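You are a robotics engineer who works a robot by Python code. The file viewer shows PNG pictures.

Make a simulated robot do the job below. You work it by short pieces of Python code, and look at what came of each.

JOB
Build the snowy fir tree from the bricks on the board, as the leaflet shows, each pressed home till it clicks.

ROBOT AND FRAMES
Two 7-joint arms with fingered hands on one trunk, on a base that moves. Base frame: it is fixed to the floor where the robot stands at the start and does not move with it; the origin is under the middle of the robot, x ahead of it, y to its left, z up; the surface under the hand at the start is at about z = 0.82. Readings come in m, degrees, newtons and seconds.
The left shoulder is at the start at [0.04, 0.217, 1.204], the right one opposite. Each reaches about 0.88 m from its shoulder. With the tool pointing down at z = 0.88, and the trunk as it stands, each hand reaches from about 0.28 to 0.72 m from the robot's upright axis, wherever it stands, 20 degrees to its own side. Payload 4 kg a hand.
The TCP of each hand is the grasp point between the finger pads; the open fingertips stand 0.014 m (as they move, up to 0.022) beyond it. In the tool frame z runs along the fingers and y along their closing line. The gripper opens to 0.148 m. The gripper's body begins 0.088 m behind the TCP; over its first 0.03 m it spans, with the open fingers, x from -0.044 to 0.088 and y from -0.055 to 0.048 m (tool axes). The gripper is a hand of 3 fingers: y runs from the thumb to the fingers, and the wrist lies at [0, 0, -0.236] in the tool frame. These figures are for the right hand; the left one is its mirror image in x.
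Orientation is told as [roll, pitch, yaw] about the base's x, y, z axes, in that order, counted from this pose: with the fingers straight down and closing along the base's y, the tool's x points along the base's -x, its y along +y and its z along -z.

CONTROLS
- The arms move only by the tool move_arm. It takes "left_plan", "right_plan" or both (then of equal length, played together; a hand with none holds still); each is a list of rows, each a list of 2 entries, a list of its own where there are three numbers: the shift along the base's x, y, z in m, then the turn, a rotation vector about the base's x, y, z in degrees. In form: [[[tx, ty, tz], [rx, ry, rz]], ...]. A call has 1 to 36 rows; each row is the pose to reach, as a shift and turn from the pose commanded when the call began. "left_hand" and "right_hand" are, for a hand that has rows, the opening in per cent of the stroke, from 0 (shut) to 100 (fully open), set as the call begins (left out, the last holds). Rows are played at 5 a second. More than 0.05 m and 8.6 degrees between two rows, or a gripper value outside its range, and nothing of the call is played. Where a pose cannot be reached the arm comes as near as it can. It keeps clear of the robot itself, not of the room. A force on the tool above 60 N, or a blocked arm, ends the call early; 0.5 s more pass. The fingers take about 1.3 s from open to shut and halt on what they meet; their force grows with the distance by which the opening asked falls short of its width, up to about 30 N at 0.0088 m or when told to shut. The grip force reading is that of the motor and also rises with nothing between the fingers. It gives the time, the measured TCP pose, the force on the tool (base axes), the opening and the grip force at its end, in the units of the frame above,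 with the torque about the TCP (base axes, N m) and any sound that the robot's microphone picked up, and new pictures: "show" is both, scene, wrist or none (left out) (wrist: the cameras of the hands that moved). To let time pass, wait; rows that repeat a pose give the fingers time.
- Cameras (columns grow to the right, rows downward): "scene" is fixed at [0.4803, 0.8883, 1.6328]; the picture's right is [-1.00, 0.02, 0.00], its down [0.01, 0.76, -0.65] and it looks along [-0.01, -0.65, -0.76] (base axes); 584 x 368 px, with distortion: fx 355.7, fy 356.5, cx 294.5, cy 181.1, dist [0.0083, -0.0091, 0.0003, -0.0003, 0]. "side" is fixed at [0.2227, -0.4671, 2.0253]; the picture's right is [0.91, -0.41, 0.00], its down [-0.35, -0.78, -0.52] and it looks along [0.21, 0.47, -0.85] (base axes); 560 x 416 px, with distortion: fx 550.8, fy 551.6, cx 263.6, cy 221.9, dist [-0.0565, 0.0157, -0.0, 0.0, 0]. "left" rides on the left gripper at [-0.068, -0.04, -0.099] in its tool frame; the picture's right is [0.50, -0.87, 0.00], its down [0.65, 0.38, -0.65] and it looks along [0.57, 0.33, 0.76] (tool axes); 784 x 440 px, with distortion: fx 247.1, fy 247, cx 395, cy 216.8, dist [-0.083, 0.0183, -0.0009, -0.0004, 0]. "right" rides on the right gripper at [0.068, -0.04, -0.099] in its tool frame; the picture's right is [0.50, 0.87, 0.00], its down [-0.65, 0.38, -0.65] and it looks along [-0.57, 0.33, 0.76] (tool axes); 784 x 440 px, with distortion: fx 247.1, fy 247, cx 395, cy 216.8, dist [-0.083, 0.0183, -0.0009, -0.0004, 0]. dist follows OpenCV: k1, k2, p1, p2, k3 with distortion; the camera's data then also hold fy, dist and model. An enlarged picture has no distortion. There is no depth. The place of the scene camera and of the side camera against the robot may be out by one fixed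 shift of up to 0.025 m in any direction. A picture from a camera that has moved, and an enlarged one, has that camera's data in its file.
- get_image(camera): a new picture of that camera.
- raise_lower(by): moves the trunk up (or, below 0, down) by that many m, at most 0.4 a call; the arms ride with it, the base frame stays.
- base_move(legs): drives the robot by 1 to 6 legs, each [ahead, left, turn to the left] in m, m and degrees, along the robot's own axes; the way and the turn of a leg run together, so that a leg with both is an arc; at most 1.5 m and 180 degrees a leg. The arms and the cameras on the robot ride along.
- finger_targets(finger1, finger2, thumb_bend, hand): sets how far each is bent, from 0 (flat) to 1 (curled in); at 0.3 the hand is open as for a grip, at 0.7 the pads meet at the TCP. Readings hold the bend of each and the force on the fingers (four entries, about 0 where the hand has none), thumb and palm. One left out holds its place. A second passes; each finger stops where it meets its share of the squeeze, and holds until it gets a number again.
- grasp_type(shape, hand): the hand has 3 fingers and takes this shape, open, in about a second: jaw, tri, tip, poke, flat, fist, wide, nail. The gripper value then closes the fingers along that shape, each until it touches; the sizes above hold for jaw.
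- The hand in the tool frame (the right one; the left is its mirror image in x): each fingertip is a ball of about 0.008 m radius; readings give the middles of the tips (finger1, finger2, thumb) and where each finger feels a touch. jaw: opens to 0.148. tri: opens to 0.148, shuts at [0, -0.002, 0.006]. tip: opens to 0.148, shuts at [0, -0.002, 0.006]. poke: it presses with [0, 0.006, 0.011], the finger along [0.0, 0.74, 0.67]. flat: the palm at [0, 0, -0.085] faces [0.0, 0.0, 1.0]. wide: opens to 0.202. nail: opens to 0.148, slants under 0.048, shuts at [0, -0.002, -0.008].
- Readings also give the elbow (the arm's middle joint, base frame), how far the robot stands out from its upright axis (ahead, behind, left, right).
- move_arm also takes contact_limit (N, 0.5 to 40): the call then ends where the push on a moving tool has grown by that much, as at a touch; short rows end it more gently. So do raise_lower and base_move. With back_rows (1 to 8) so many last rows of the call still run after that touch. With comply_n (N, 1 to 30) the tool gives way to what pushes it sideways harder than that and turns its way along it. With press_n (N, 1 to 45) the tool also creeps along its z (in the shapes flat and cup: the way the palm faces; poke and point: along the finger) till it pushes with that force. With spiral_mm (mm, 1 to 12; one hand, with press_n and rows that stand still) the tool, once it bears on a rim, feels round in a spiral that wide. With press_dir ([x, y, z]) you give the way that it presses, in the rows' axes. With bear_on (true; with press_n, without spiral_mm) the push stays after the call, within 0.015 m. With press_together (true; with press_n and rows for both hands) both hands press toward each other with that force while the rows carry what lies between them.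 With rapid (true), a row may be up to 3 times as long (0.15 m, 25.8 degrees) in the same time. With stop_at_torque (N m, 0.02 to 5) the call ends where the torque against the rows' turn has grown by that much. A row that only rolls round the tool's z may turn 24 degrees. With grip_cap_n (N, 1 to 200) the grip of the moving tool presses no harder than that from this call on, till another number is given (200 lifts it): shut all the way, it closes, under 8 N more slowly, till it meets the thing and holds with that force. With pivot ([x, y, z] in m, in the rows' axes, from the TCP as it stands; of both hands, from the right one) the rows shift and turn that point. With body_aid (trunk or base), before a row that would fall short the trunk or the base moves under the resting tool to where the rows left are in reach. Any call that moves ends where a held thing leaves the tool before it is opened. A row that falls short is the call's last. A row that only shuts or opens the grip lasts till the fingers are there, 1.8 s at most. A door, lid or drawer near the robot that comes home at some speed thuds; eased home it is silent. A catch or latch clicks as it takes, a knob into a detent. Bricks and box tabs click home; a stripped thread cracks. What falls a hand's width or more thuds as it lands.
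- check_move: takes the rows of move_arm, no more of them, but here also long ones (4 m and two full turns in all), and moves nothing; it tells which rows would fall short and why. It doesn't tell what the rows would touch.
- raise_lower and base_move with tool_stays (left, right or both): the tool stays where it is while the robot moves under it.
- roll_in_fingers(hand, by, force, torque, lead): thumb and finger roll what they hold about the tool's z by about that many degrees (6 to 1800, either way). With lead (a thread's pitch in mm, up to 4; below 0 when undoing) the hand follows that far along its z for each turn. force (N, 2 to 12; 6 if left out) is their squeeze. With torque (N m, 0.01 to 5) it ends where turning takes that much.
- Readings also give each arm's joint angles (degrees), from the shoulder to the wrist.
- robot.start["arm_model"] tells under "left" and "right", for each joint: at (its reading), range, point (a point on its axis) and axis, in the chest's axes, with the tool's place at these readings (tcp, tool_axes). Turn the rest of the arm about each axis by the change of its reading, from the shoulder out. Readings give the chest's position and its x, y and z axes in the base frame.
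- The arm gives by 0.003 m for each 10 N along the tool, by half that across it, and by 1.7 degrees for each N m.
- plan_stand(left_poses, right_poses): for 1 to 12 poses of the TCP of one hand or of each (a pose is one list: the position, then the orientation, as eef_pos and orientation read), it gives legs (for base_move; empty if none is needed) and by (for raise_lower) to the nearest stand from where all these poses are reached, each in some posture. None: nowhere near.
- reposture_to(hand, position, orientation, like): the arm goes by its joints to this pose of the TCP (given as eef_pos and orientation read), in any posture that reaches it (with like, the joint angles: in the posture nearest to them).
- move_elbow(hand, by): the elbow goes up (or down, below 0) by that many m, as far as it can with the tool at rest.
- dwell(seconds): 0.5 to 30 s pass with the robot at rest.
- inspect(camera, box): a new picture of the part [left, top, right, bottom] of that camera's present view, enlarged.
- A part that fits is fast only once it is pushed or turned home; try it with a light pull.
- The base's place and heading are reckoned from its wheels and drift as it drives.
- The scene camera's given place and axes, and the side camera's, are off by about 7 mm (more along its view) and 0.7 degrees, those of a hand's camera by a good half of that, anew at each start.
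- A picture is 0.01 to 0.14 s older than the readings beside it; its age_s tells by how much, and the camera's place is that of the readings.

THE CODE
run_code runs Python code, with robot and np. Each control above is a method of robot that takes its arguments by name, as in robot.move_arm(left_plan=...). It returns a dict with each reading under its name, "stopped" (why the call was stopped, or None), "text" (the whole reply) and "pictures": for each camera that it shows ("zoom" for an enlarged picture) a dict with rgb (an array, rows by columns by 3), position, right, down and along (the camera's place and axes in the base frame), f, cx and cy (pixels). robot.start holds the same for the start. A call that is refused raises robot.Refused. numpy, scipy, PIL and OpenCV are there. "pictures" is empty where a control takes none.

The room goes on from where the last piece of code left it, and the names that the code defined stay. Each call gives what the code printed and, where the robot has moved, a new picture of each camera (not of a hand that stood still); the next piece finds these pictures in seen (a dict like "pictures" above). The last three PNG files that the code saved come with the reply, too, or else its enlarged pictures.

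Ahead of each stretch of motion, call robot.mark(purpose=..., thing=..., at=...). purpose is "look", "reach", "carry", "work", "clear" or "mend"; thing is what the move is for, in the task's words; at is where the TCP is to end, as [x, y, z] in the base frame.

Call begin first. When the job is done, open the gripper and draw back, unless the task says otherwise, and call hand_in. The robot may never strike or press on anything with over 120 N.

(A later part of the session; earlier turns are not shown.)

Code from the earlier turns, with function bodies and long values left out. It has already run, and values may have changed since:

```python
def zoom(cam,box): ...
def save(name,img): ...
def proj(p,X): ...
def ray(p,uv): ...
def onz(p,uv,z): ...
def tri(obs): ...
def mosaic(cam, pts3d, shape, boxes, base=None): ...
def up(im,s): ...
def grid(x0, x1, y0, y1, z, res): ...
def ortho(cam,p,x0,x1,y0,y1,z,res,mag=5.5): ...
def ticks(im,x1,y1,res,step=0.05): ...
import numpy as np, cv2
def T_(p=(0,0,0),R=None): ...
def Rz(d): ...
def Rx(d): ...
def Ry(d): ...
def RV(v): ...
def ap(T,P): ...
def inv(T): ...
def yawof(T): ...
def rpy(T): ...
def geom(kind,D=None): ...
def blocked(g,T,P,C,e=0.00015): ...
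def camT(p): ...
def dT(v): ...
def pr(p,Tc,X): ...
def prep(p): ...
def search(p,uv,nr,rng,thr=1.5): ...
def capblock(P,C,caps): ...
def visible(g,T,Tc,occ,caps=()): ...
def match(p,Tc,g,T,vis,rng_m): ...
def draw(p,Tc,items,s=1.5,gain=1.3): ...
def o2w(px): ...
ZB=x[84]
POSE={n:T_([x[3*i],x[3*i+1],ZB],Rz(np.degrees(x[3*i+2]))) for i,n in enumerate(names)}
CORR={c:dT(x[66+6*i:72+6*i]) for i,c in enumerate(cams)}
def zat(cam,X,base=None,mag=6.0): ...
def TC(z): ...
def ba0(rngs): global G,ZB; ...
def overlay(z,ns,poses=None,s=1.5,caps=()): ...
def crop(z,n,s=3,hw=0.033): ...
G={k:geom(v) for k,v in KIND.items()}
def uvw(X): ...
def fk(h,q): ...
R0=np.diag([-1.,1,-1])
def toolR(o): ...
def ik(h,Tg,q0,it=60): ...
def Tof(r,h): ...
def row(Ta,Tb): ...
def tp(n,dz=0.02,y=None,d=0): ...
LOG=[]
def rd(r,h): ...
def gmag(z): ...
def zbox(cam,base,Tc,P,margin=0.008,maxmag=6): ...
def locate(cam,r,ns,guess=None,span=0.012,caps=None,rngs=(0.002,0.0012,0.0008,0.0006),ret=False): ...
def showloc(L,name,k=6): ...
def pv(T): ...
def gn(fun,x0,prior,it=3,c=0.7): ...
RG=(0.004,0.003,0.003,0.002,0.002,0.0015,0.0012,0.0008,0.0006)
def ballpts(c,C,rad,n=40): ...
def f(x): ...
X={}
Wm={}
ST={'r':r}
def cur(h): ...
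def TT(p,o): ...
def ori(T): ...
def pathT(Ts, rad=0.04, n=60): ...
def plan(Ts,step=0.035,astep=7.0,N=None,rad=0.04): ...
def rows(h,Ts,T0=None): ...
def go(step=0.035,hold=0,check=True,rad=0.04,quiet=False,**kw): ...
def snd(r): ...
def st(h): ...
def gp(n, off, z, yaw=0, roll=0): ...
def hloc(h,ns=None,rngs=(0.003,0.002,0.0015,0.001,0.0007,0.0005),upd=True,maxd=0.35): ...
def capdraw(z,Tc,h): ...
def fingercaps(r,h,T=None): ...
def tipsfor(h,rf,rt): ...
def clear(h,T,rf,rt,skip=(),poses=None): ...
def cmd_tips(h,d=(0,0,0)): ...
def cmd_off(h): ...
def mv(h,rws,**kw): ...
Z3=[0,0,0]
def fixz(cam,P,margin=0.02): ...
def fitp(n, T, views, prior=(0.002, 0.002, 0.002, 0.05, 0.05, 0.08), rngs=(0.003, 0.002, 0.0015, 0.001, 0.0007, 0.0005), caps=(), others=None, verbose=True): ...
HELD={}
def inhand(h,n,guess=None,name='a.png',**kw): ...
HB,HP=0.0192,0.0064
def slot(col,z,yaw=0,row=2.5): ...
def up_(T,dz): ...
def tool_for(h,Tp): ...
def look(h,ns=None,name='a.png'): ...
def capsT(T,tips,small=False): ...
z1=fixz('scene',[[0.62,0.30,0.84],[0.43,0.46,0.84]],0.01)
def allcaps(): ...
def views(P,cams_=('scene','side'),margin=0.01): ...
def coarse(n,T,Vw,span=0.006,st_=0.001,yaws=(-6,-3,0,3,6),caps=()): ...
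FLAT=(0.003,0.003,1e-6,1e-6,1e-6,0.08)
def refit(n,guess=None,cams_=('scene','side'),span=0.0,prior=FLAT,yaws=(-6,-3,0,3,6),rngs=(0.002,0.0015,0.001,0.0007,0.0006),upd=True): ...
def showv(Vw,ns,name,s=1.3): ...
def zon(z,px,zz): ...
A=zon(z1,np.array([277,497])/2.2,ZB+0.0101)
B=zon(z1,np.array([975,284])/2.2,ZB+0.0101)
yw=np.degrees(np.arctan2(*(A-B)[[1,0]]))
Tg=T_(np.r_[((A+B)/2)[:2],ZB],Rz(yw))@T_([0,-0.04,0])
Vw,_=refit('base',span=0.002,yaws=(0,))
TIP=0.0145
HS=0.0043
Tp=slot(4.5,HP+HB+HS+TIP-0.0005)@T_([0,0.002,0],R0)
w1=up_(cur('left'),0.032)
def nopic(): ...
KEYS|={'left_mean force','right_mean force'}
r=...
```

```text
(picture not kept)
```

```python
def seat(n,Tn,cams_=('scene','side'),h=None):
    if h: hloc(h,[m for m in POSE if m!=n],rngs=(0.002,0.0015,0.001,0.0007,0.0005),maxd=0.25)
    Vw,T=refit(n,guess=Tn,cams_=tuple(cams_)+((h,) if h else ()),prior=(0.001,0.001,0.003,0.1,0.1,0.03));print('  seat',n,pv(inv(Tn)@T));return Vw
refit('base');seat('brown',slot(4.5,HP),h='left')
r=mv('left',[(Z3,Z3)]*5,press_n=30)
refit('base');Vw=seat('brown',slot(4.5,HP),h='left');nopic()
```

```text
base fit res 0.17 n 1983 d [ 0. -0. -0.] [ 0. -0. -0.] sd [0.05 0.05 0.  ]
    [0.5347 0.3435 0.8324] [ 0.   -0.   18.97]
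left loc ['base', 'w28', 'black', 'rL', 'b12'] res 0.33 n 1461 corr ([0.7, -0.7, -0.2], [0.06, -0.06, 0.14]) -> [0.5341 0.3453 0.8759] [-0.33 -0.56 18.97]
brown fit res 0.24 n 450 d [0.  0.2 0.5] [-2.1 -0.2  0. ] sd [0.1  0.09 0.16]
    [0.5348 0.3434 0.8392] [-2.05 -0.16 19.  ]
  seat brown ([0.1, -0.1, 0.5], [-2.05, -0.16, 0.02])
left t 31.7 map [0.5367 0.3434 0.8747] [-0.23 -0.66 18.67] F [-3.4, 1.0, 29.8] M [0.16, 0.07, -0.08] w 0.0043 gf 0.1 stop None
  bend [0.7, 0.71, 0.69] tips [[-7.1, 4.5, 5.1], [5.6, 4.0, 4.5], [0.0, -11.1, 6.5]] ff [21.2, 12.3, 0.0, 0.0, 8.1, 0.0] q [81.0, 23.0, -94.0, 91.0, -129.0, 99.0, -47.0]
  >> left_touch [[-0.0059, 0.0054, 0.0121], [0.0046, 0.0048, 0.0106], [-0.0024, -0.0114, 0.0141]]
  >> heard click
base fit res 0.18 n 1975 d [ 0. -0. -0.] [ 0. -0.  0.] sd [0.05 0.05 0.  ]
    [0.5348 0.3435 0.8324] [ 0.   -0.   18.98]
left loc ['base', 'w28', 'black', 'b12'] res 0.77 n 956 corr ([-0.3, 0.3, 0.2], [-0.07, -0.05, 0.14]) -> [0.5364 0.3437 0.8749] [-0.32 -0.68 18.81]
brown fit res 0.66 n 374 d [ 0.3 -0.  -0.6] [ 0.9  0.8 -0.2] sd [0.13 0.16 0.17]
    [0.5349 0.3436 0.8381] [ 0.91  0.82 18.77]
  seat brown ([0.2, 0.1, -0.6], [0.91, 0.82, -0.22])
at 32 s; pictures: scene, side, n.png
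```

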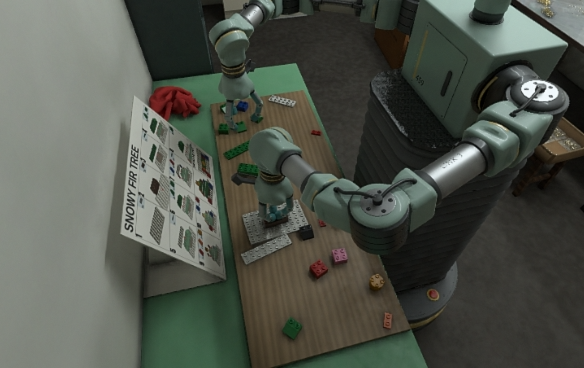

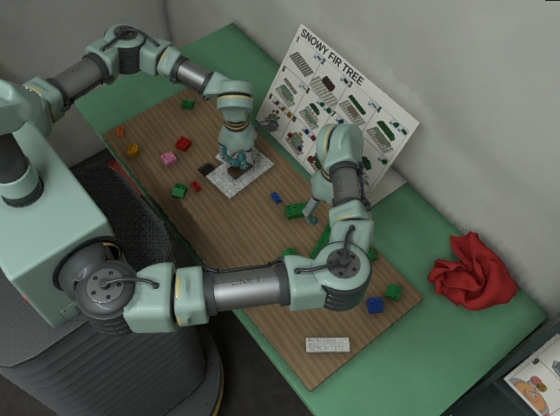

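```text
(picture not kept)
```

```python
Z1=HP;Z2=Z1+HB;Z3_=Z2+HP;Z4=Z3_+HB;Z5=Z4+HP;Z6=Z5+HB;Z7=Z6+HP;Z8=Z7+HB
def tree(B,upto):
    s=lambda col,z,yaw=0,row=2.5:B@T_([(col-4.5)*0.016,(row-2.5)*0.016,z],Rz(yaw))
    d=dict(base=B,brown=s(4.5,Z1),g28=s(4.5,Z2),g24=s(4.5,Z3_),sE=s(1.5,Z3_),sA=s(7.5,Z3_,180),w28=s(4.5,Z4),g22=s(4.5,Z5),sF=s(2.5,Z5),sB=s(6.5,Z5,180),rL=s(1,Z5),b12=s(8,Z5),w26=s(4.5,Z6),sC=s(3.5,Z7),sD=s(5.5,Z7,180),o12=s(2,Z7),rR=s(7,Z7),yel=s(4.5,Z8),r22=s(0.5,Z1,0,0.5),b22=s(8.5,Z1,0,0.5))
    ks=list(d);return {k:d[k] for k in ks[:ks.index(upto)]}
for c in [(0.545,0.312,17),(0.535,0.306,19),(0.525,0.303,19),(0.515,0.298,19)]:
    B=T_([c[0],c[1],ZB],Rz(c[2]));print(c)
    print('  w28',clear('left',gp('w28',(0,0.006),ZB+0.015),0.034,0.034,['w28'],{**POSE,**tree(B,'w28')}))
    print('  b12',clear('right',gp('b12',(0,0.016),ZB+0.015),0.009,0.045,['b12'],{**POSE,**tree(B,'b12')}), clear('right',gp('b12',(0,-0.016),ZB+0.015,180),0.009,0.045,['b12'],{**POSE,**tree(B,'b12')}))
    print('  rL',clear('left',gp('rL',(0,0.016),ZB+0.015),0.009,0.045,['rL'],{**POSE,**tree(B,'rL')}))
    print('  g24',clear('right',gp('g24',(0,0.006),ZB+0.015),0.034,0.034,['g24'],{**POSE,**tree(B,'g24')}))
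nopic()
```

```text
(0.545, 0.312, 17)
  w28 [('base', 12.8, 7)]
  b12 [('base', 6.2, 1)] [('base', 6.5, 7)]
  rL [('black', -4.3, 1)]
  g24 [('b12', 7.3, 1)]
(0.535, 0.306, 19)
  w28 [('base', 13.4, 7)]
  b12 [('base', 4.5, 1), ('w28', 12.7, 2), ('g24', 12.7, 2), ('g22', 13.8, 2), ('sF', 14.0, 2)] [('base', 6.6, 7)]
  rL [('black', -4.3, 1)]
  g24 [('b12', 7.3, 1)]
(0.525, 0.303, 19)
  w28 [('base', 12.5, 7)]
  b12 [('base', 5.0, 1), ('w28', 13.1, 2), ('g24', 13.1, 2), ('g22', 14.2, 2)] [('base', 6.0, 7)]
  rL [('base', 13.1, 6), ('black', -4.3, 1)]
  g24 [('b12', 7.3, 1)]
(0.515, 0.298, 19)
  w28 [('base', 14.8, 7)]
  b12 [('base', 3.3, 1), ('w28', 11.6, 2), ('g24', 11.6, 2), ('g22', 12.8, 2), ('sB', 13.9, 2)] [('base', 5.6, 7)]
  rL [('base', 2.5, 6), ('black', -4.3, 1)]
  g24 [('b12', 7.3, 1)]
at 32 s; pictures: n.png
```

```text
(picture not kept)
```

```python
POSE['brown']=slot(4.5,HP)
def go_c(h,Ts,**kw):
    # like go, but from the commanded pose (after a press it differs from the measured one)
    o=cmd_off(h).mean(0)/1000;keep=Wm[h].copy();Wm[h]=T_(o)@Wm[h]
    try: pl=rows(h,plan([cur(h)]+list(Ts),kw.pop('step',0.035),rad=kw.pop('rad',0.04)))
    finally: Wm[h]=keep
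    c=robot.check_move(**{h+'_plan':pl})
    if not c['text'].startswith('every row'): raise RuntimeError(c['text'])
    r=mv(h,pl,**kw);print('  err',pv(T_(cur(h)[:3,3]-Ts[-1][:3,3],cur(h)[:3,:3]@Ts[-1][:3,:3].T)));return r
Tg=gp('brown',(0,0.007),ZB+HP+0.0195)
robot.mark(purpose='mend',thing='base plate',at=Tg[:3,3].tolist())
r=go_c('left',[up_(cur('left'),0.008)],step=0.008)
r=go(left=[up_(Tg,0.024)],left_hand=42,hold=2)
hloc('left',['base','w28','b12','brown'])
r=go(left=[Tg],step=0.012)
hloc('left',['base','w28','b12','brown']);print(pv(inv(Tg)@cur('left')))
r=mv('left',[(Z3,Z3)]*4,hand=23,grip_cap_n=10)
inhand('left','brown');
```

```text
left t 33.4 map [0.5376 0.3431 0.8847] [-0.32 -0.28 19.01] F [0.2, 0.1, 1.0] M [-0.01, 0.01, 0.02] w 0.0027 gf 0.1 stop None
  bend [0.68, 0.67, 0.69] tips [[-9.4, 5.5, 5.8], [10.1, 6.7, 6.6], [0.1, -9.0, 6.1]] ff [0.0, 0.1, 0.0, 0.0, 0.0, 0.0] q [83.0, 23.0, -94.0, 92.0, -128.0, 100.0, -46.0]
  err ([1.2, -0.7, 1.8], [-0.13, 0.38, 0.2])
left t 34.3 map [0.5316 0.3499 0.8801] [ 0.38  0.12 19.11] F [-0.1, 0.7, 0.6] M [-0.01, -0.01, 0.01] w 0.061 gf 0.0 stop None
  bend [0.53, 0.54, 0.54] tips [[-33.9, 19.5, 5.6], [33.4, 19.5, 6.1], [-0.1, -38.7, 5.5]] ff [0.0, 0.0, 0.0, 0.1, 0.0, 0.1] q [82.0, 24.0, -95.0, 93.0, -128.0, 100.0, -47.0]
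  err ([-0.9, -0.2, -2.1], [0.32, 0.24, 0.12])
left loc ['base', 'w28', 'b12', 'brown'] res 0.33 n 1899 corr ([-1.3, 1.2, -0.4], [0.04, 0.1, -0.2]) -> [0.5303 0.3511 0.8797] [ 0.46  0.2  18.9 ]
left t 35.4 map [0.533  0.3515 0.8589] [-0.14  0.   18.8 ] F [0.6, -0.6, 0.1] M [0.0, 0.04, -0.01] w 0.0611 gf 0.0 stop None
  bend [0.53, 0.53, 0.54] tips [[-33.9, 19.5, 5.6], [34.3, 18.7, 7.1], [-0.1, -38.7, 5.5]] ff [0.0, 0.1, 0.0, 0.1, 0.1, 0.0] q [80.0, 23.0, -95.0, 91.0, -129.0, 98.0, -46.0]
  err ([0.5, 1.4, 0.6], [-0.14, -0.05, -0.18])
left loc ['base', 'w28', 'b12', 'brown'] res 0.33 n 1843 corr ([0.3, -0.6, 0.1], [0.03, -0.01, 0.09]) -> [0.5333 0.3509 0.859 ] [-0.12 -0.02 18.9 ]
([-1.0, 0.5, -0.7], [0.12, -0.02, 0.08])
left t 37.2 map [0.5333 0.351  0.859 ] [-0.12 -0.02 19.  ] F [-0.1, 0.8, -0.2] M [-0.04, -0.03, -0.03] w 0.0415 gf 10.0 stop None
  bend [0.62, 0.62, 0.58] tips [[-19.2, 13.4, 4.7], [18.8, 13.2, 3.7], [0.0, -28.5, 5.8]] ff [5.5, 5.3, 0.1, 0.0, 11.0, 0.0] q [80.0, 23.0, -95.0, 91.0, -129.0, 98.0, -46.0]
  >> left_touch [[-0.0187, 0.008, 0.0039], [0.0198, 0.0077, 0.0044], [-0.0002, -0.0237, 0.0052]]
brown fit res 0.28 n 374 d [ 0.1 -0.1  1.2] [ 1.3  0.1 -0.1] sd [0.17 0.1  0.24]
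  in tool (yaw-0 axes) ([-0.9, -7.4, -19.1], [1.41, 0.11, -0.12])  map [0.5349 0.3437 0.8399] [ 1.29  0.09 18.88]
at 37 s; pictures: scene, left, side, a.png
```

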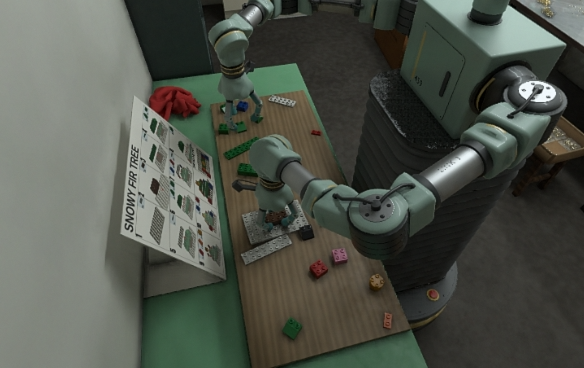

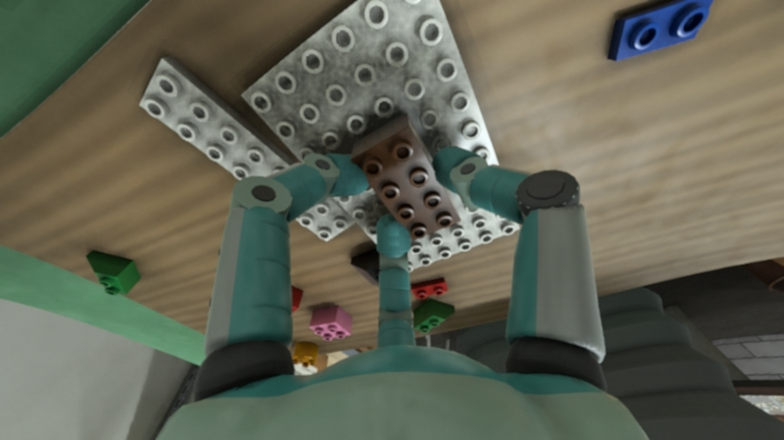

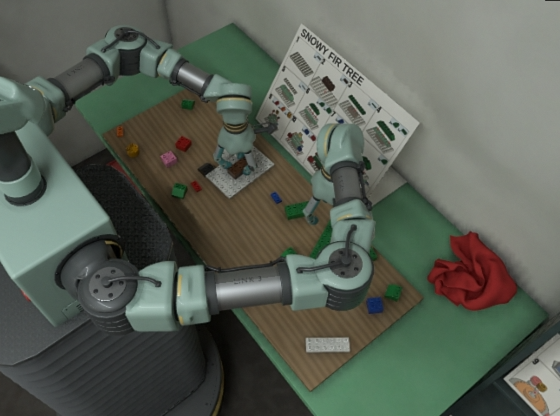

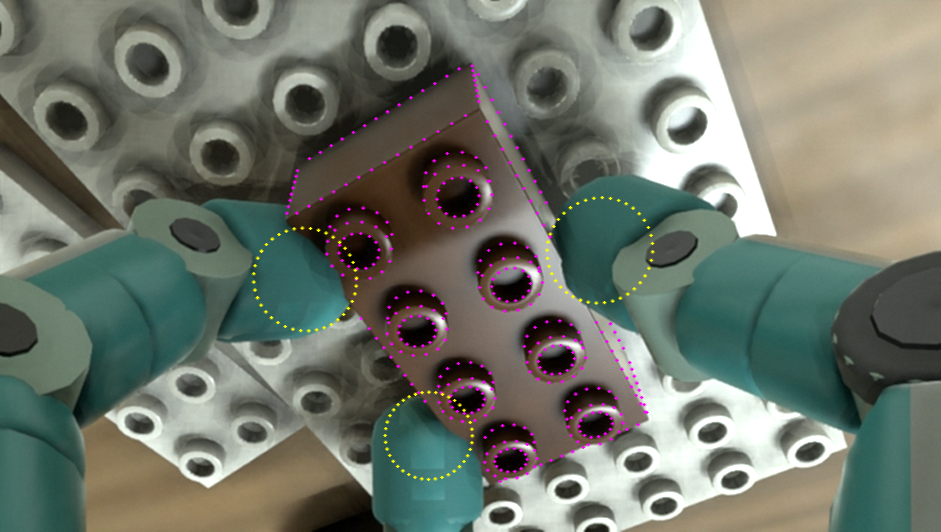

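```python
B=T_([0.543,0.312,ZB],Rz(17));TGT=B@T_([0,0,HP])
robot.mark(purpose='mend',thing='base plate',at=tool_for('left',TGT)[:3,3].tolist())
r=go(left=[up_(cur('left'),0.005),tool_for('left',up_(TGT,0.006)),tool_for('left',up_(TGT,0.0005))],step=0.012,rad=0.006)
POSE['brown']=cur('left')@HELD['left'][1];POSE['base']=POSE['brown']@T_([0,0,-HP])
Vw,_=refit('base',prior=(0.003,0.003,0.003,0.05,0.05,0.05),span=0.002,yaws=(0,));Vw=seat('brown',POSE['base']@T_([0,0,HP]))
showv(Vw,['base','brown'],'a.png')
```

```text
left t 39.0 map [0.5417 0.3207 0.8578] [-1.33  0.08 17.3 ] F [-0.5, 1.1, 0.2] M [-0.05, -0.02, 0.01] w 0.0409 gf 9.9 stop None
  bend [0.63, 0.63, 0.58] tips [[-17.9, 13.6, 4.6], [18.5, 14.2, 2.3], [0.0, -28.5, 5.8]] ff [4.8, 5.0, 0.0, 0.0, 9.6, 0.0] q [80.0, 20.0, -94.0, 89.0, -129.0, 97.0, -46.0]
  err ([0.2, 0.9, -0.3], [0.03, 0.2, 0.18])
  >> left_touch [[-0.0175, 0.008, 0.0037], [0.0184, 0.0079, 0.004], [-0.0002, -0.0247, 0.0051]]
base fit res 0.18 n 1845 d [ 0.1 -0.4  0.2] [ 0.4 -0.2 -0.2] sd [0.06 0.07 0.08]
    [0.5423 0.3136 0.8328] [ 4.700e-01 -1.000e-02  1.694e+01]
brown fit res 0.17 n 573 d [-0.   0.1 -0. ] [ 0.  -0.1  0. ] sd [0.14 0.19 0.15]
    [0.5423 0.3136 0.8392] [ 0.48 -0.13 16.98]
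  seat brown ([0.0, 0.1, -0.0], [0.0, -0.12, 0.04])
at 39 s; pictures: scene, left, side, a.png
```

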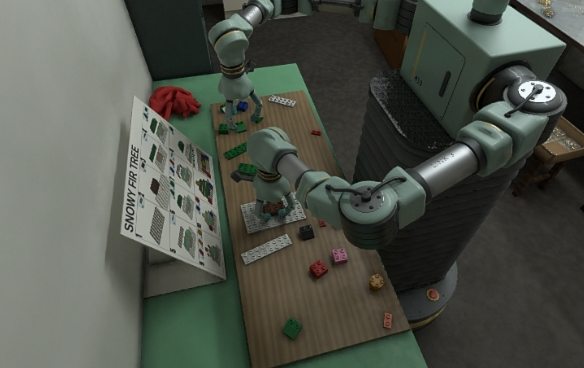

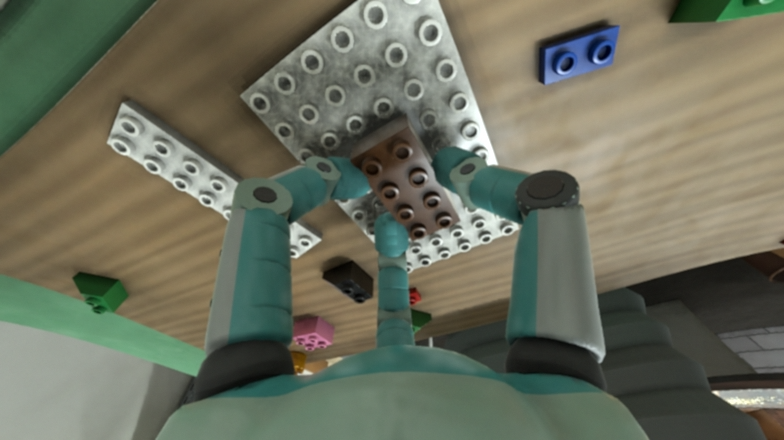

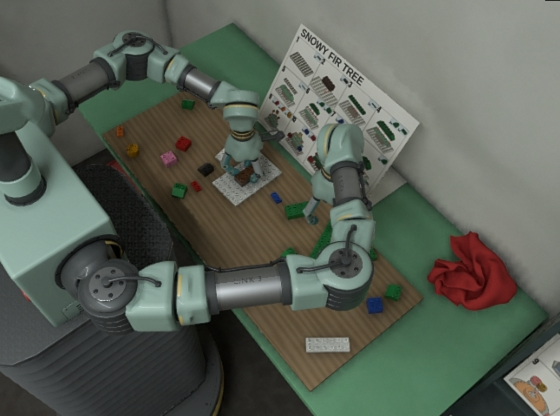

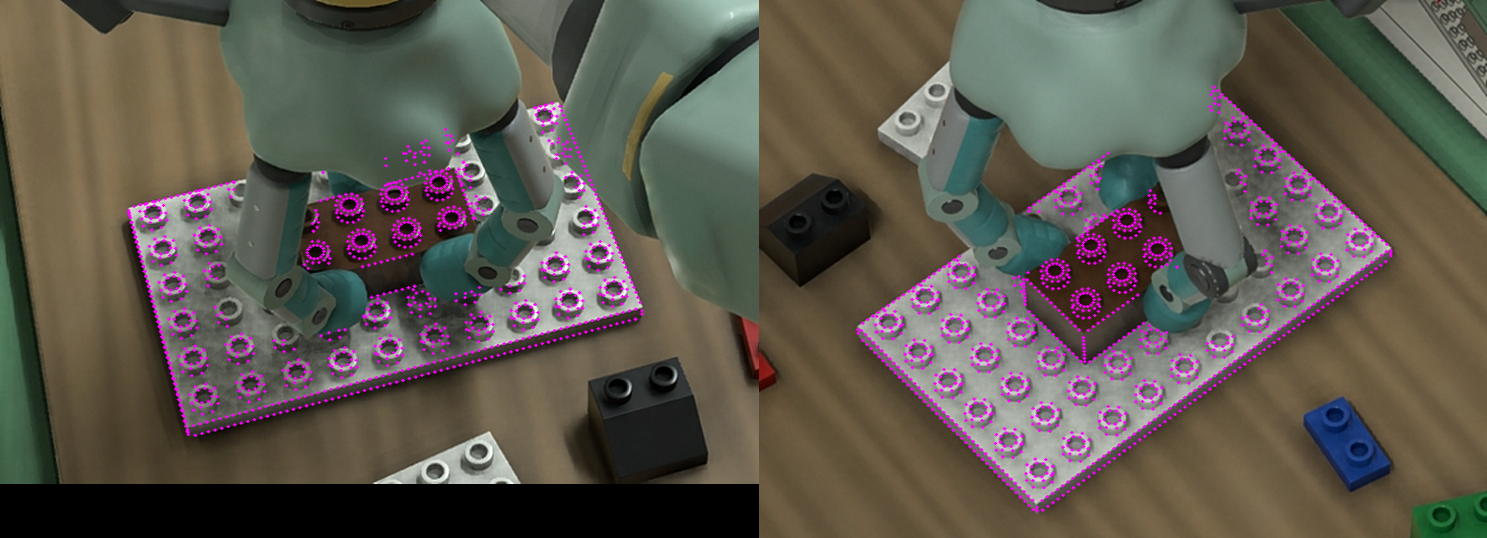

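```python
robot.mark(purpose='clear',thing='base plate',at=[0.36,0.50,0.96])
r=mv('left',[([0,0,-0.0005],Z3)]*2,hand=40);del HELD['left']
Tg=gp('g28',(0,0.007),ZB+0.0175);print(clear('right',Tg,0.036,0.036,['g28']))
robot.mark(purpose='reach',thing='green 2x8 plate',at=Tg[:3,3].tolist())
r=go(left=[up_(cur('left'),0.075),TT([0.37,0.50,0.96],[0,0,40])],right=[Tg],rad=0.05)
def settree(upto=None):
    t=tree(POSE['base'],'b22');t['b22']=slot(8.5,Z1,0,0.5)
    for k in PLACED: POSE[k]=slot(*PLACED[k])
PLACED={'brown':(4.5,Z1,0,2.5)}
def flat(T): return T_([T[0,3],T[1,3],ZB],Rz(yawof(T)))
def rebase(cams_=('scene','side'),span=0.0):
    POSE['base']=flat(POSE['base']);settree();Vw,_=refit('base',cams_=cams_,span=span,yaws=(-2,0,2) if span else (0,));settree();return Vw
rebase()
L=hloc('right');print(pv(inv(Tg)@cur('right')));nopic()
```

```text
left t 40.4 map [0.542  0.3202 0.8575] [-1.33  0.08 17.3 ] F [0.3, 0.0, -0.3] M [-0.02, -0.01, -0.02] w 0.0582 gf 0.0 stop None
  bend [0.54, 0.55, 0.54] tips [[-32.0, 19.2, 5.7], [30.8, 18.5, 4.9], [0.1, -37.8, 5.9]] ff [0.0, 0.0, 0.0, 0.1, 0.0, 0.0] q [80.0, 20.0, -95.0, 89.0, -129.0, 97.0, -46.0]
[]
left t 43.9 map [0.3699 0.4974 0.9599] [-3.90e-01  2.00e-02  3.97e+01] F [-0.6, 0.7, -0.7] M [0.02, 0.02, 0.01] w 0.0582 gf 0.0 stop None
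  bend [0.54, 0.55, 0.55] tips [[-32.0, 19.2, 5.7], [32.0, 19.1, 5.8], [-0.7, -36.6, 6.1]] ff [0.0, 0.1, 0.0, 0.0, 0.0, 0.0] q [88.0, 60.0, -90.0, 127.0, -126.0, 108.0, -32.0]
  err ([-0.1, -2.6, -0.1], [-0.31, -0.23, -0.3])
right t 43.9 map [0.6393 0.0693 0.8513] [ 0.15 -0.05 36.99] F [0.2, 0.0, -0.1] M [0.03, 0.01, 0.01] w 0.0555 gf 0.1 stop None
  bend [0.55, 0.55, 0.55] tips [[31.8, 18.0, 5.5], [-30.7, 18.2, 6.3], [-0.1, -36.3, 6.8]] ff [0.0, 0.0, 0.0, 0.0, 0.1, 0.0] q [78.0, 36.0, -91.0, 86.0, -129.0, 96.0, 89.0]
  err ([-1.0, 1.0, 1.5], [0.15, 0.05, -0.04])
base fit res 0.16 n 2585 d [ 0.2 -0.8  0. ] [-0. -0. -0.] sd [0.04 0.04 0.  ]
    [0.5427 0.3128 0.8324] [-0.   -0.   16.92]
right loc ['base', 'g28', 'g24', 'g22', 'sA'] res 0.39 n 1786 corr ([1.9, -0.4, -0.7], [0.11, 0.11, -0.04]) -> [0.6412 0.069  0.8507] [ 3.000e-01 -3.000e-02  3.695e+01]
([-1.1, -0.1, -0.8], [-0.3, -0.03, 0.08])
at 44 s; pictures: scene, right, left, side, n.png
```

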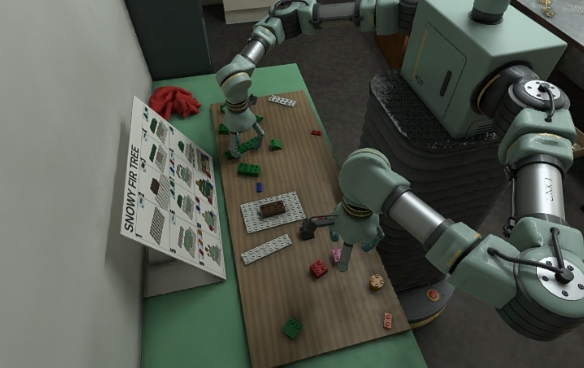

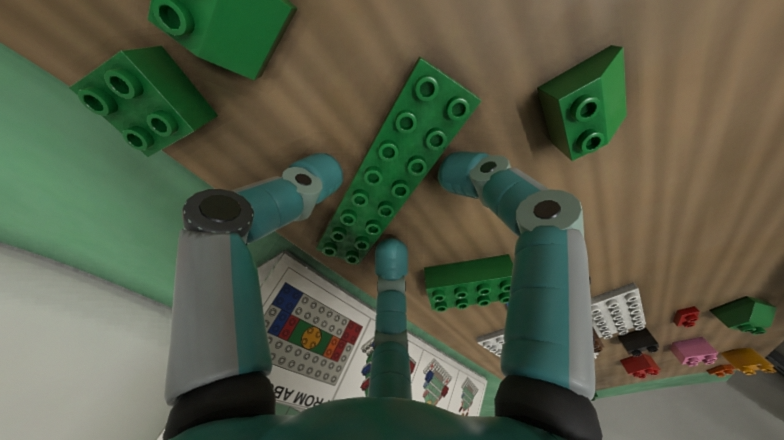

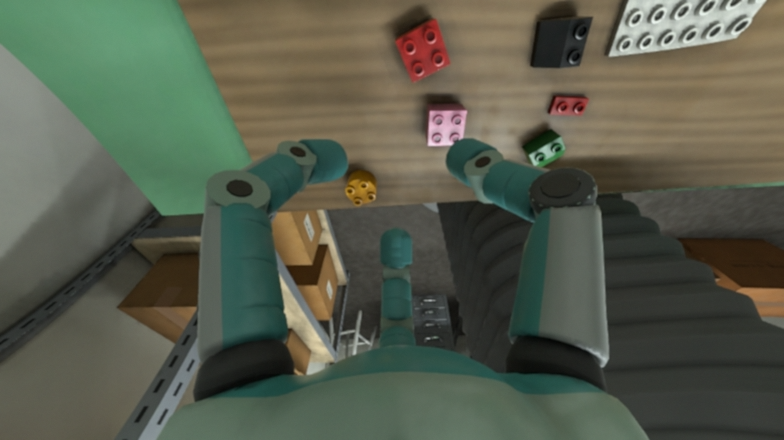

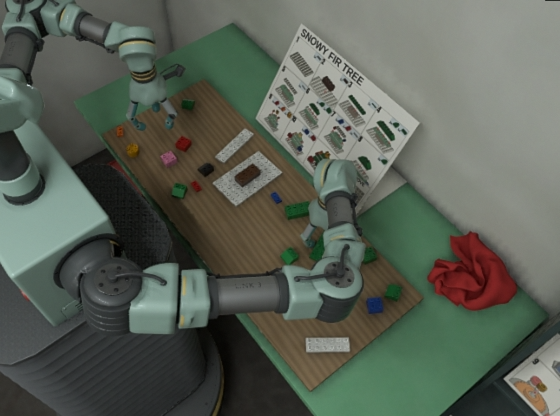

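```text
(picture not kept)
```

```python
Tg=gp('g28',(0,0.007),ZB+0.0138)
r=go(right=[Tg],step=0.004)
hloc('right');print(pv(inv(Tg)@cur('right')))
if r['right_force'][2]<8:
    r=mv('right',[(Z3,Z3)]*4,hand=22,grip_cap_n=6,press_n=2)
    hloc('right',[m for m in POSE if m!='g28']);inhand('right','g28');
```

```text
right t 44.9 map [0.6405 0.0682 0.8464] [ 0.3   0.07 36.75] F [0.6, 0.1, 3.1] M [0.02, 0.06, -0.03] w 0.0556 gf 0.1 stop None
  bend [0.55, 0.55, 0.55] tips [[31.7, 18.5, 6.3], [-30.7, 18.2, 6.3], [-0.1, -36.3, 6.8]] ff [0.0, 0.1, 0.1, 0.0, 0.1, 0.0] q [77.0, 36.0, -91.0, 86.0, -129.0, 96.0, 90.0]
  err ([0.2, -0.2, 0.2], [0.2, 0.24, -0.28])
right loc ['base', 'g28', 'g24', 'g22', 'sA'] res 0.37 n 1766 corr ([-0.5, 0.4, 0.5], [0.08, -0.04, 0.2]) -> [0.64   0.0686 0.8469] [ 3.400e-01 -1.000e-02  3.695e+01]
([0.1, 0.3, -0.7], [-0.34, -0.01, 0.08])
right t 47.1 map [0.6418 0.0676 0.8497] [-0.76 -0.21 37.05] F [1.3, -2.6, 8.5] M [-0.27, -0.16, -0.03] w 0.0324 gf 1.1 stop None
  bend [0.64, 0.64, 0.61] tips [[18.3, 9.8, 5.3], [-17.5, 10.1, 4.9], [0.1, -22.2, 4.4]] ff [0.0, 0.0, 0.0, 0.1, 0.0, 0.1] q [78.0, 36.0, -92.0, 86.0, -130.0, 96.0, 90.0]
right loc ['base', 'g24', 'g22', 'sA', 'brown'] res 0.42 n 1127 corr ([-0.6, -0.7, 0.5], [-0.05, 0.07, -0.17]) -> [0.6411 0.0669 0.8502] [-0.76 -0.12 36.88]
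g28 fit res 0.72 n 376 d [ 0.7  0.6 -2.1] [ 1.  -1.   0.1] sd [0.14 0.14 0.34]
  in tool (yaw-0 axes) ([1.0, -4.4, -20.0], [1.81, -0.93, 0.29])  map [0.6447 0.0638 0.8302] [ 1.05 -1.05 37.16]
at 47 s; pictures: scene, right, side, a.png
```

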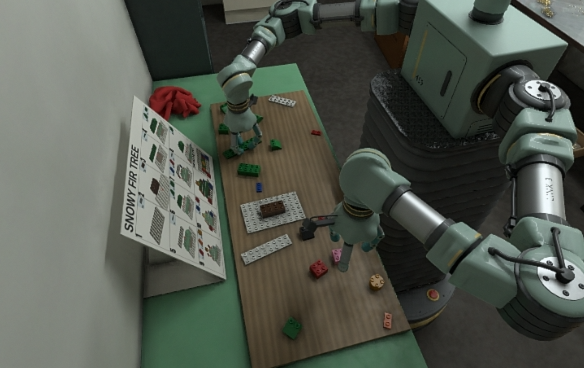

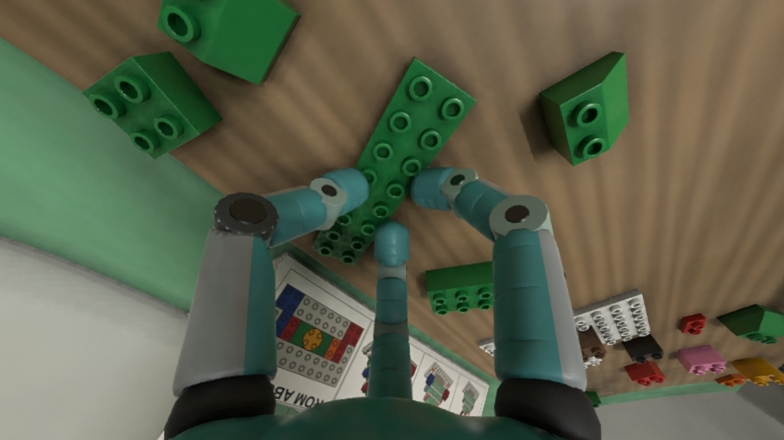

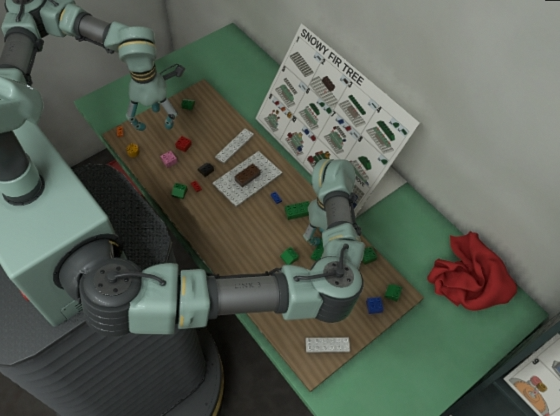

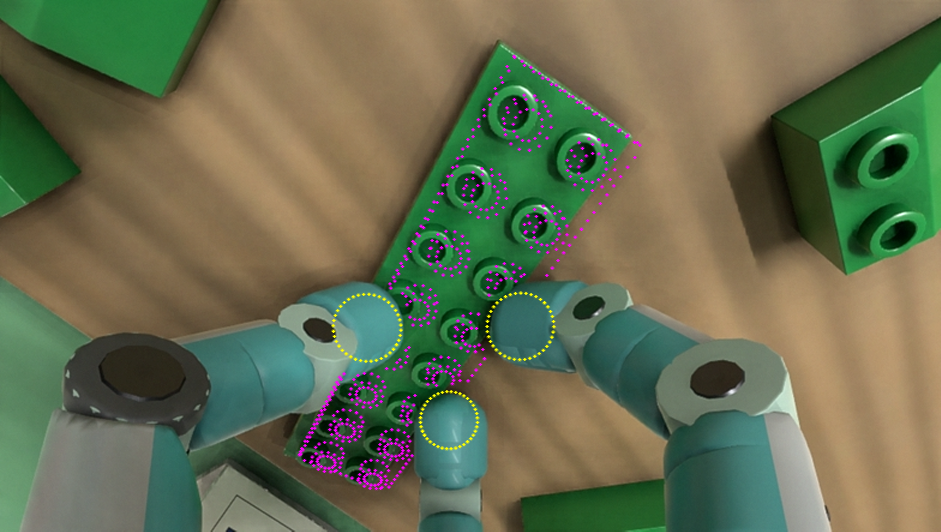

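```python
del HELD['right'];POSE['g28']=T_([0.6445,0.0628,ZB],Rz(37))
robot.mark(purpose='mend',thing='green 2x8 plate',at=Tg[:3,3].tolist())
r=go_c('right',[gp('g28',(0,0.007),ZB+0.056)],hand=50,step=0.02)
def shape(h,s):
    r=robot.grasp_type(shape=s,hand=h);ST['r']=r;LOG.append(r);st(h);snd(r);return r
r=shape('right','nail')
refit('g28',span=0.003,yaws=(-2,0,2))
r=go(right=[gp('g28',(0,0.007),ZB+0.046)],right_hand=32,step=0.003,hold=1)
hloc('right')
z1=fixz('scene',ap(cur('right'),np.array([[0,0,0.01],[0,0,-0.04]])),0.03)
z=zoom('right',[260,110,520,290]);save('a.png',up(z1['rgb']*1.4,1.8));save('b.png',up(z['rgb']*1.2,1.4))
```

```text
right t 48.5 map [0.6398 0.0684 0.8875] [ 0.84  0.08 37.28] F [-0.6, 0.5, 0.6] M [-0.01, -0.02, 0.02] w 0.074 gf 0.0 stop None
  bend [0.5, 0.5, 0.5] tips [[38.2, 21.6, 6.7], [-39.3, 22.2, 6.4], [0.2, -44.9, 5.8]] ff [0.0, 0.0, 0.0, 0.0, 0.1, 0.0] q [82.0, 37.0, -91.0, 88.0, -127.0, 100.0, 88.0]
  err ([-0.5, 0.0, -0.9], [0.62, 0.57, 0.28])
right t 49.4 map [0.6399 0.0684 0.8876] [ 7.400e-01 -2.000e-02  3.728e+01] F [0.8, 0.2, -0.5] M [0.0, 0.02, -0.01] w 0.1418 gf 0.2 stop None
  bend [0.3, 0.3, 0.32] tips [[71.5, 41.2, 5.5], [-71.2, 41.3, 6.4], [0.0, -80.8, 6.1]] ff [0.0, 0.0, 0.0, 0.0, 0.0, 0.0] q [82.0, 37.0, -91.0, 88.0, -127.0, 100.0, 88.0]
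g28 fit res 0.23 n 1027 d [-0.1 -0.6 -0. ] [-0.  -0.  -0.1] sd [0.09 0.09 0.  ]
    [0.6468 0.0593 0.8324] [-0.   -0.   36.86]
right t 51.5 map [0.6435 0.065  0.8797] [ 0.24  0.28 36.58] F [-0.1, 0.0, 0.3] M [0.0, 0.03, 0.01] w 0.0498 gf 1.2 stop None
  bend [0.63, 0.63, 0.5] tips [[24.7, 14.0, -9.1], [-25.8, 14.3, -8.9], [-0.3, -33.4, -3.2]] ff [0.1, 0.1, 0.1, 0.0, 0.0, 0.0] q [81.0, 37.0, -91.0, 87.0, -128.0, 99.0, 88.0]
  err ([0.9, 0.1, 1.3], [0.03, 0.37, -0.28])
right loc ['g28', 'g24', 'g22', 'sA', 'sC'] res 0.32 n 1548 corr ([-0.0, 0.7, -1.4], [-0.13, -0.11, 0.15]) -> [0.6435 0.0657 0.8783] [ 0.07  0.27 36.73]
at 51 s; pictures: scene, right, side, a.png, b.png
```

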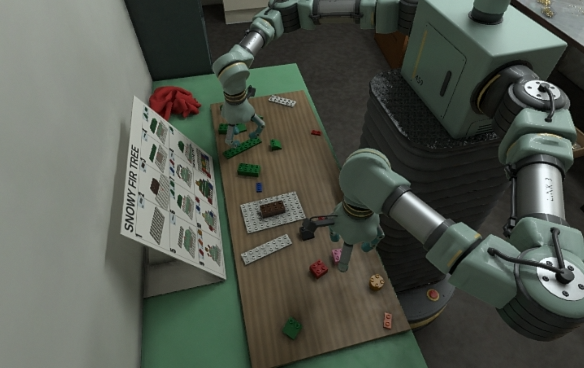

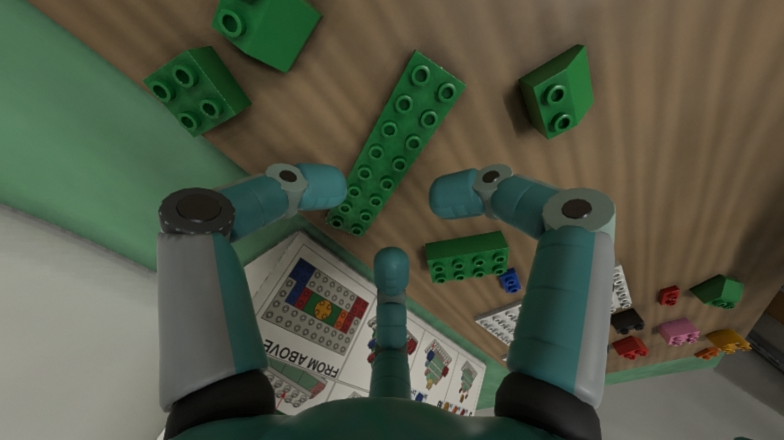

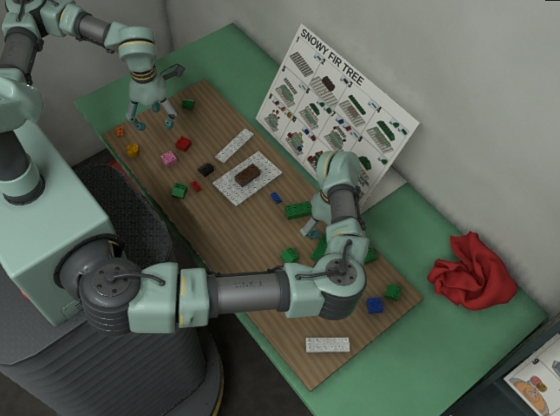

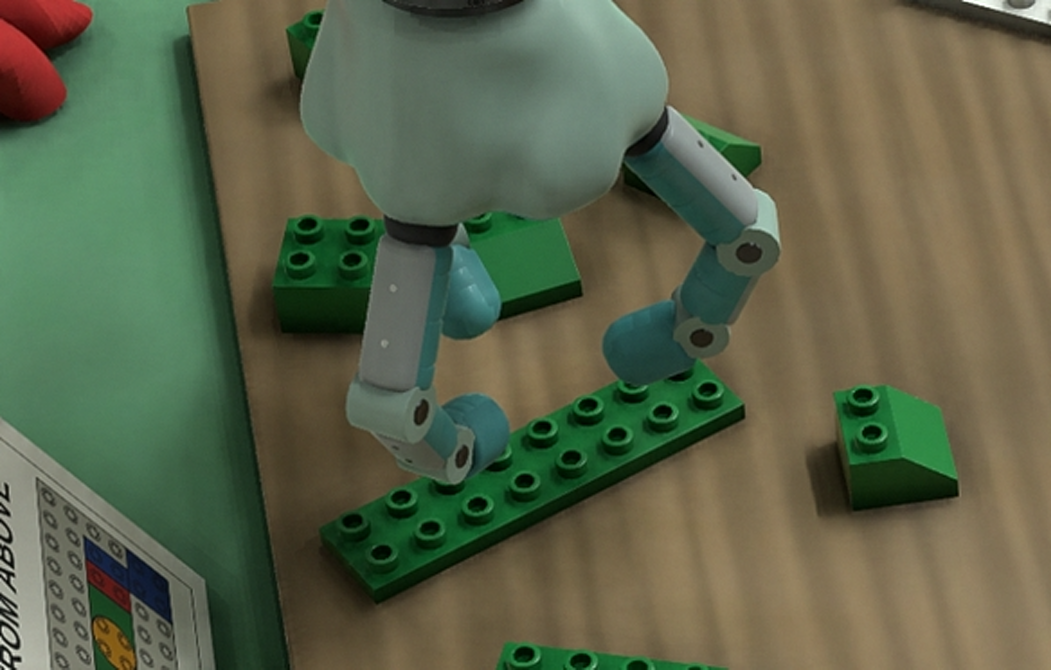

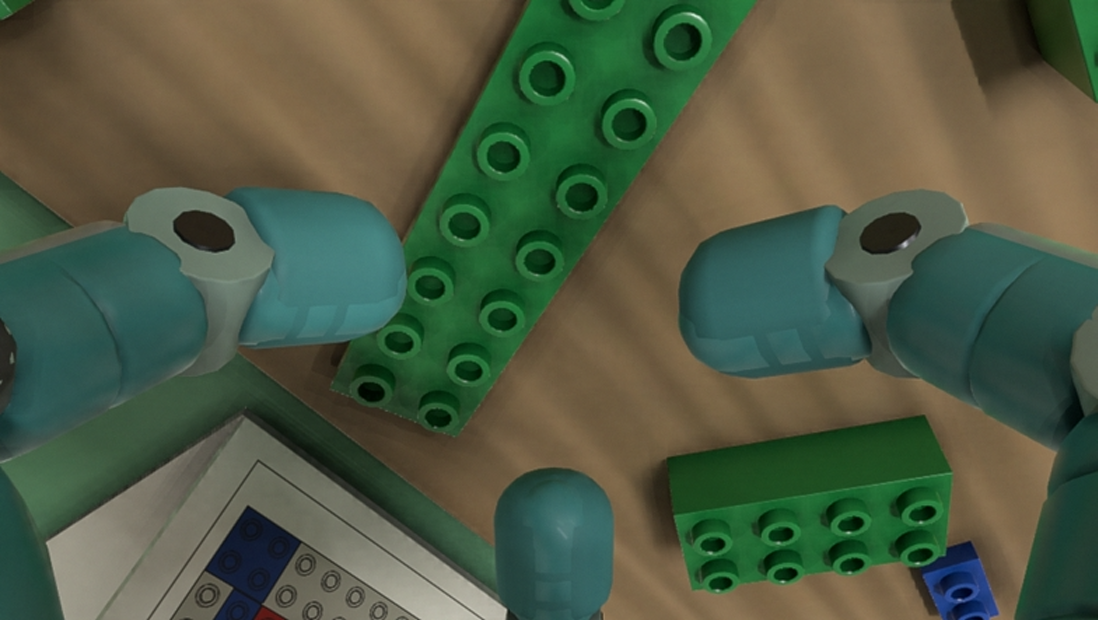

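```python
def tips_now(h):
    # fingertips from check_move, in the measured tool frame, shifted so that the mean xy agrees
    ds=(np.arange(5)-2)*0.0002
    m=np.mean([cmd_tips(h,(d,d,d))-d for d in ds],0)
    return (ap(inv(Tof(ST['r'],h)),m)*1e3).round(1)
print(tips_now('right'))
T=cur('right');ims=[]
for cam in ('scene','side','right'):
    Vw=views(ap(T,np.array(ST['r']['right_fingertips'])),(cam,),0.025)
    for z,Tc in Vw:
        it=[(ballpts(ap(T,t),Tc[:3,3],0.008),(255,255,0)) for t in ST['r']['right_fingertips']]
        save('%s.png'%cam,draw(z,Tc,it,1.8 if cam!='right' else 1.3,1.4))
```

```text
[[ 25.8  14.   -8.3]
 [-24.3  14.2  -8.4]
 [  0.6 -32.8  -2.5]]
at 51 s; pictures: scene, side, scene.png, side.png, right.png
```

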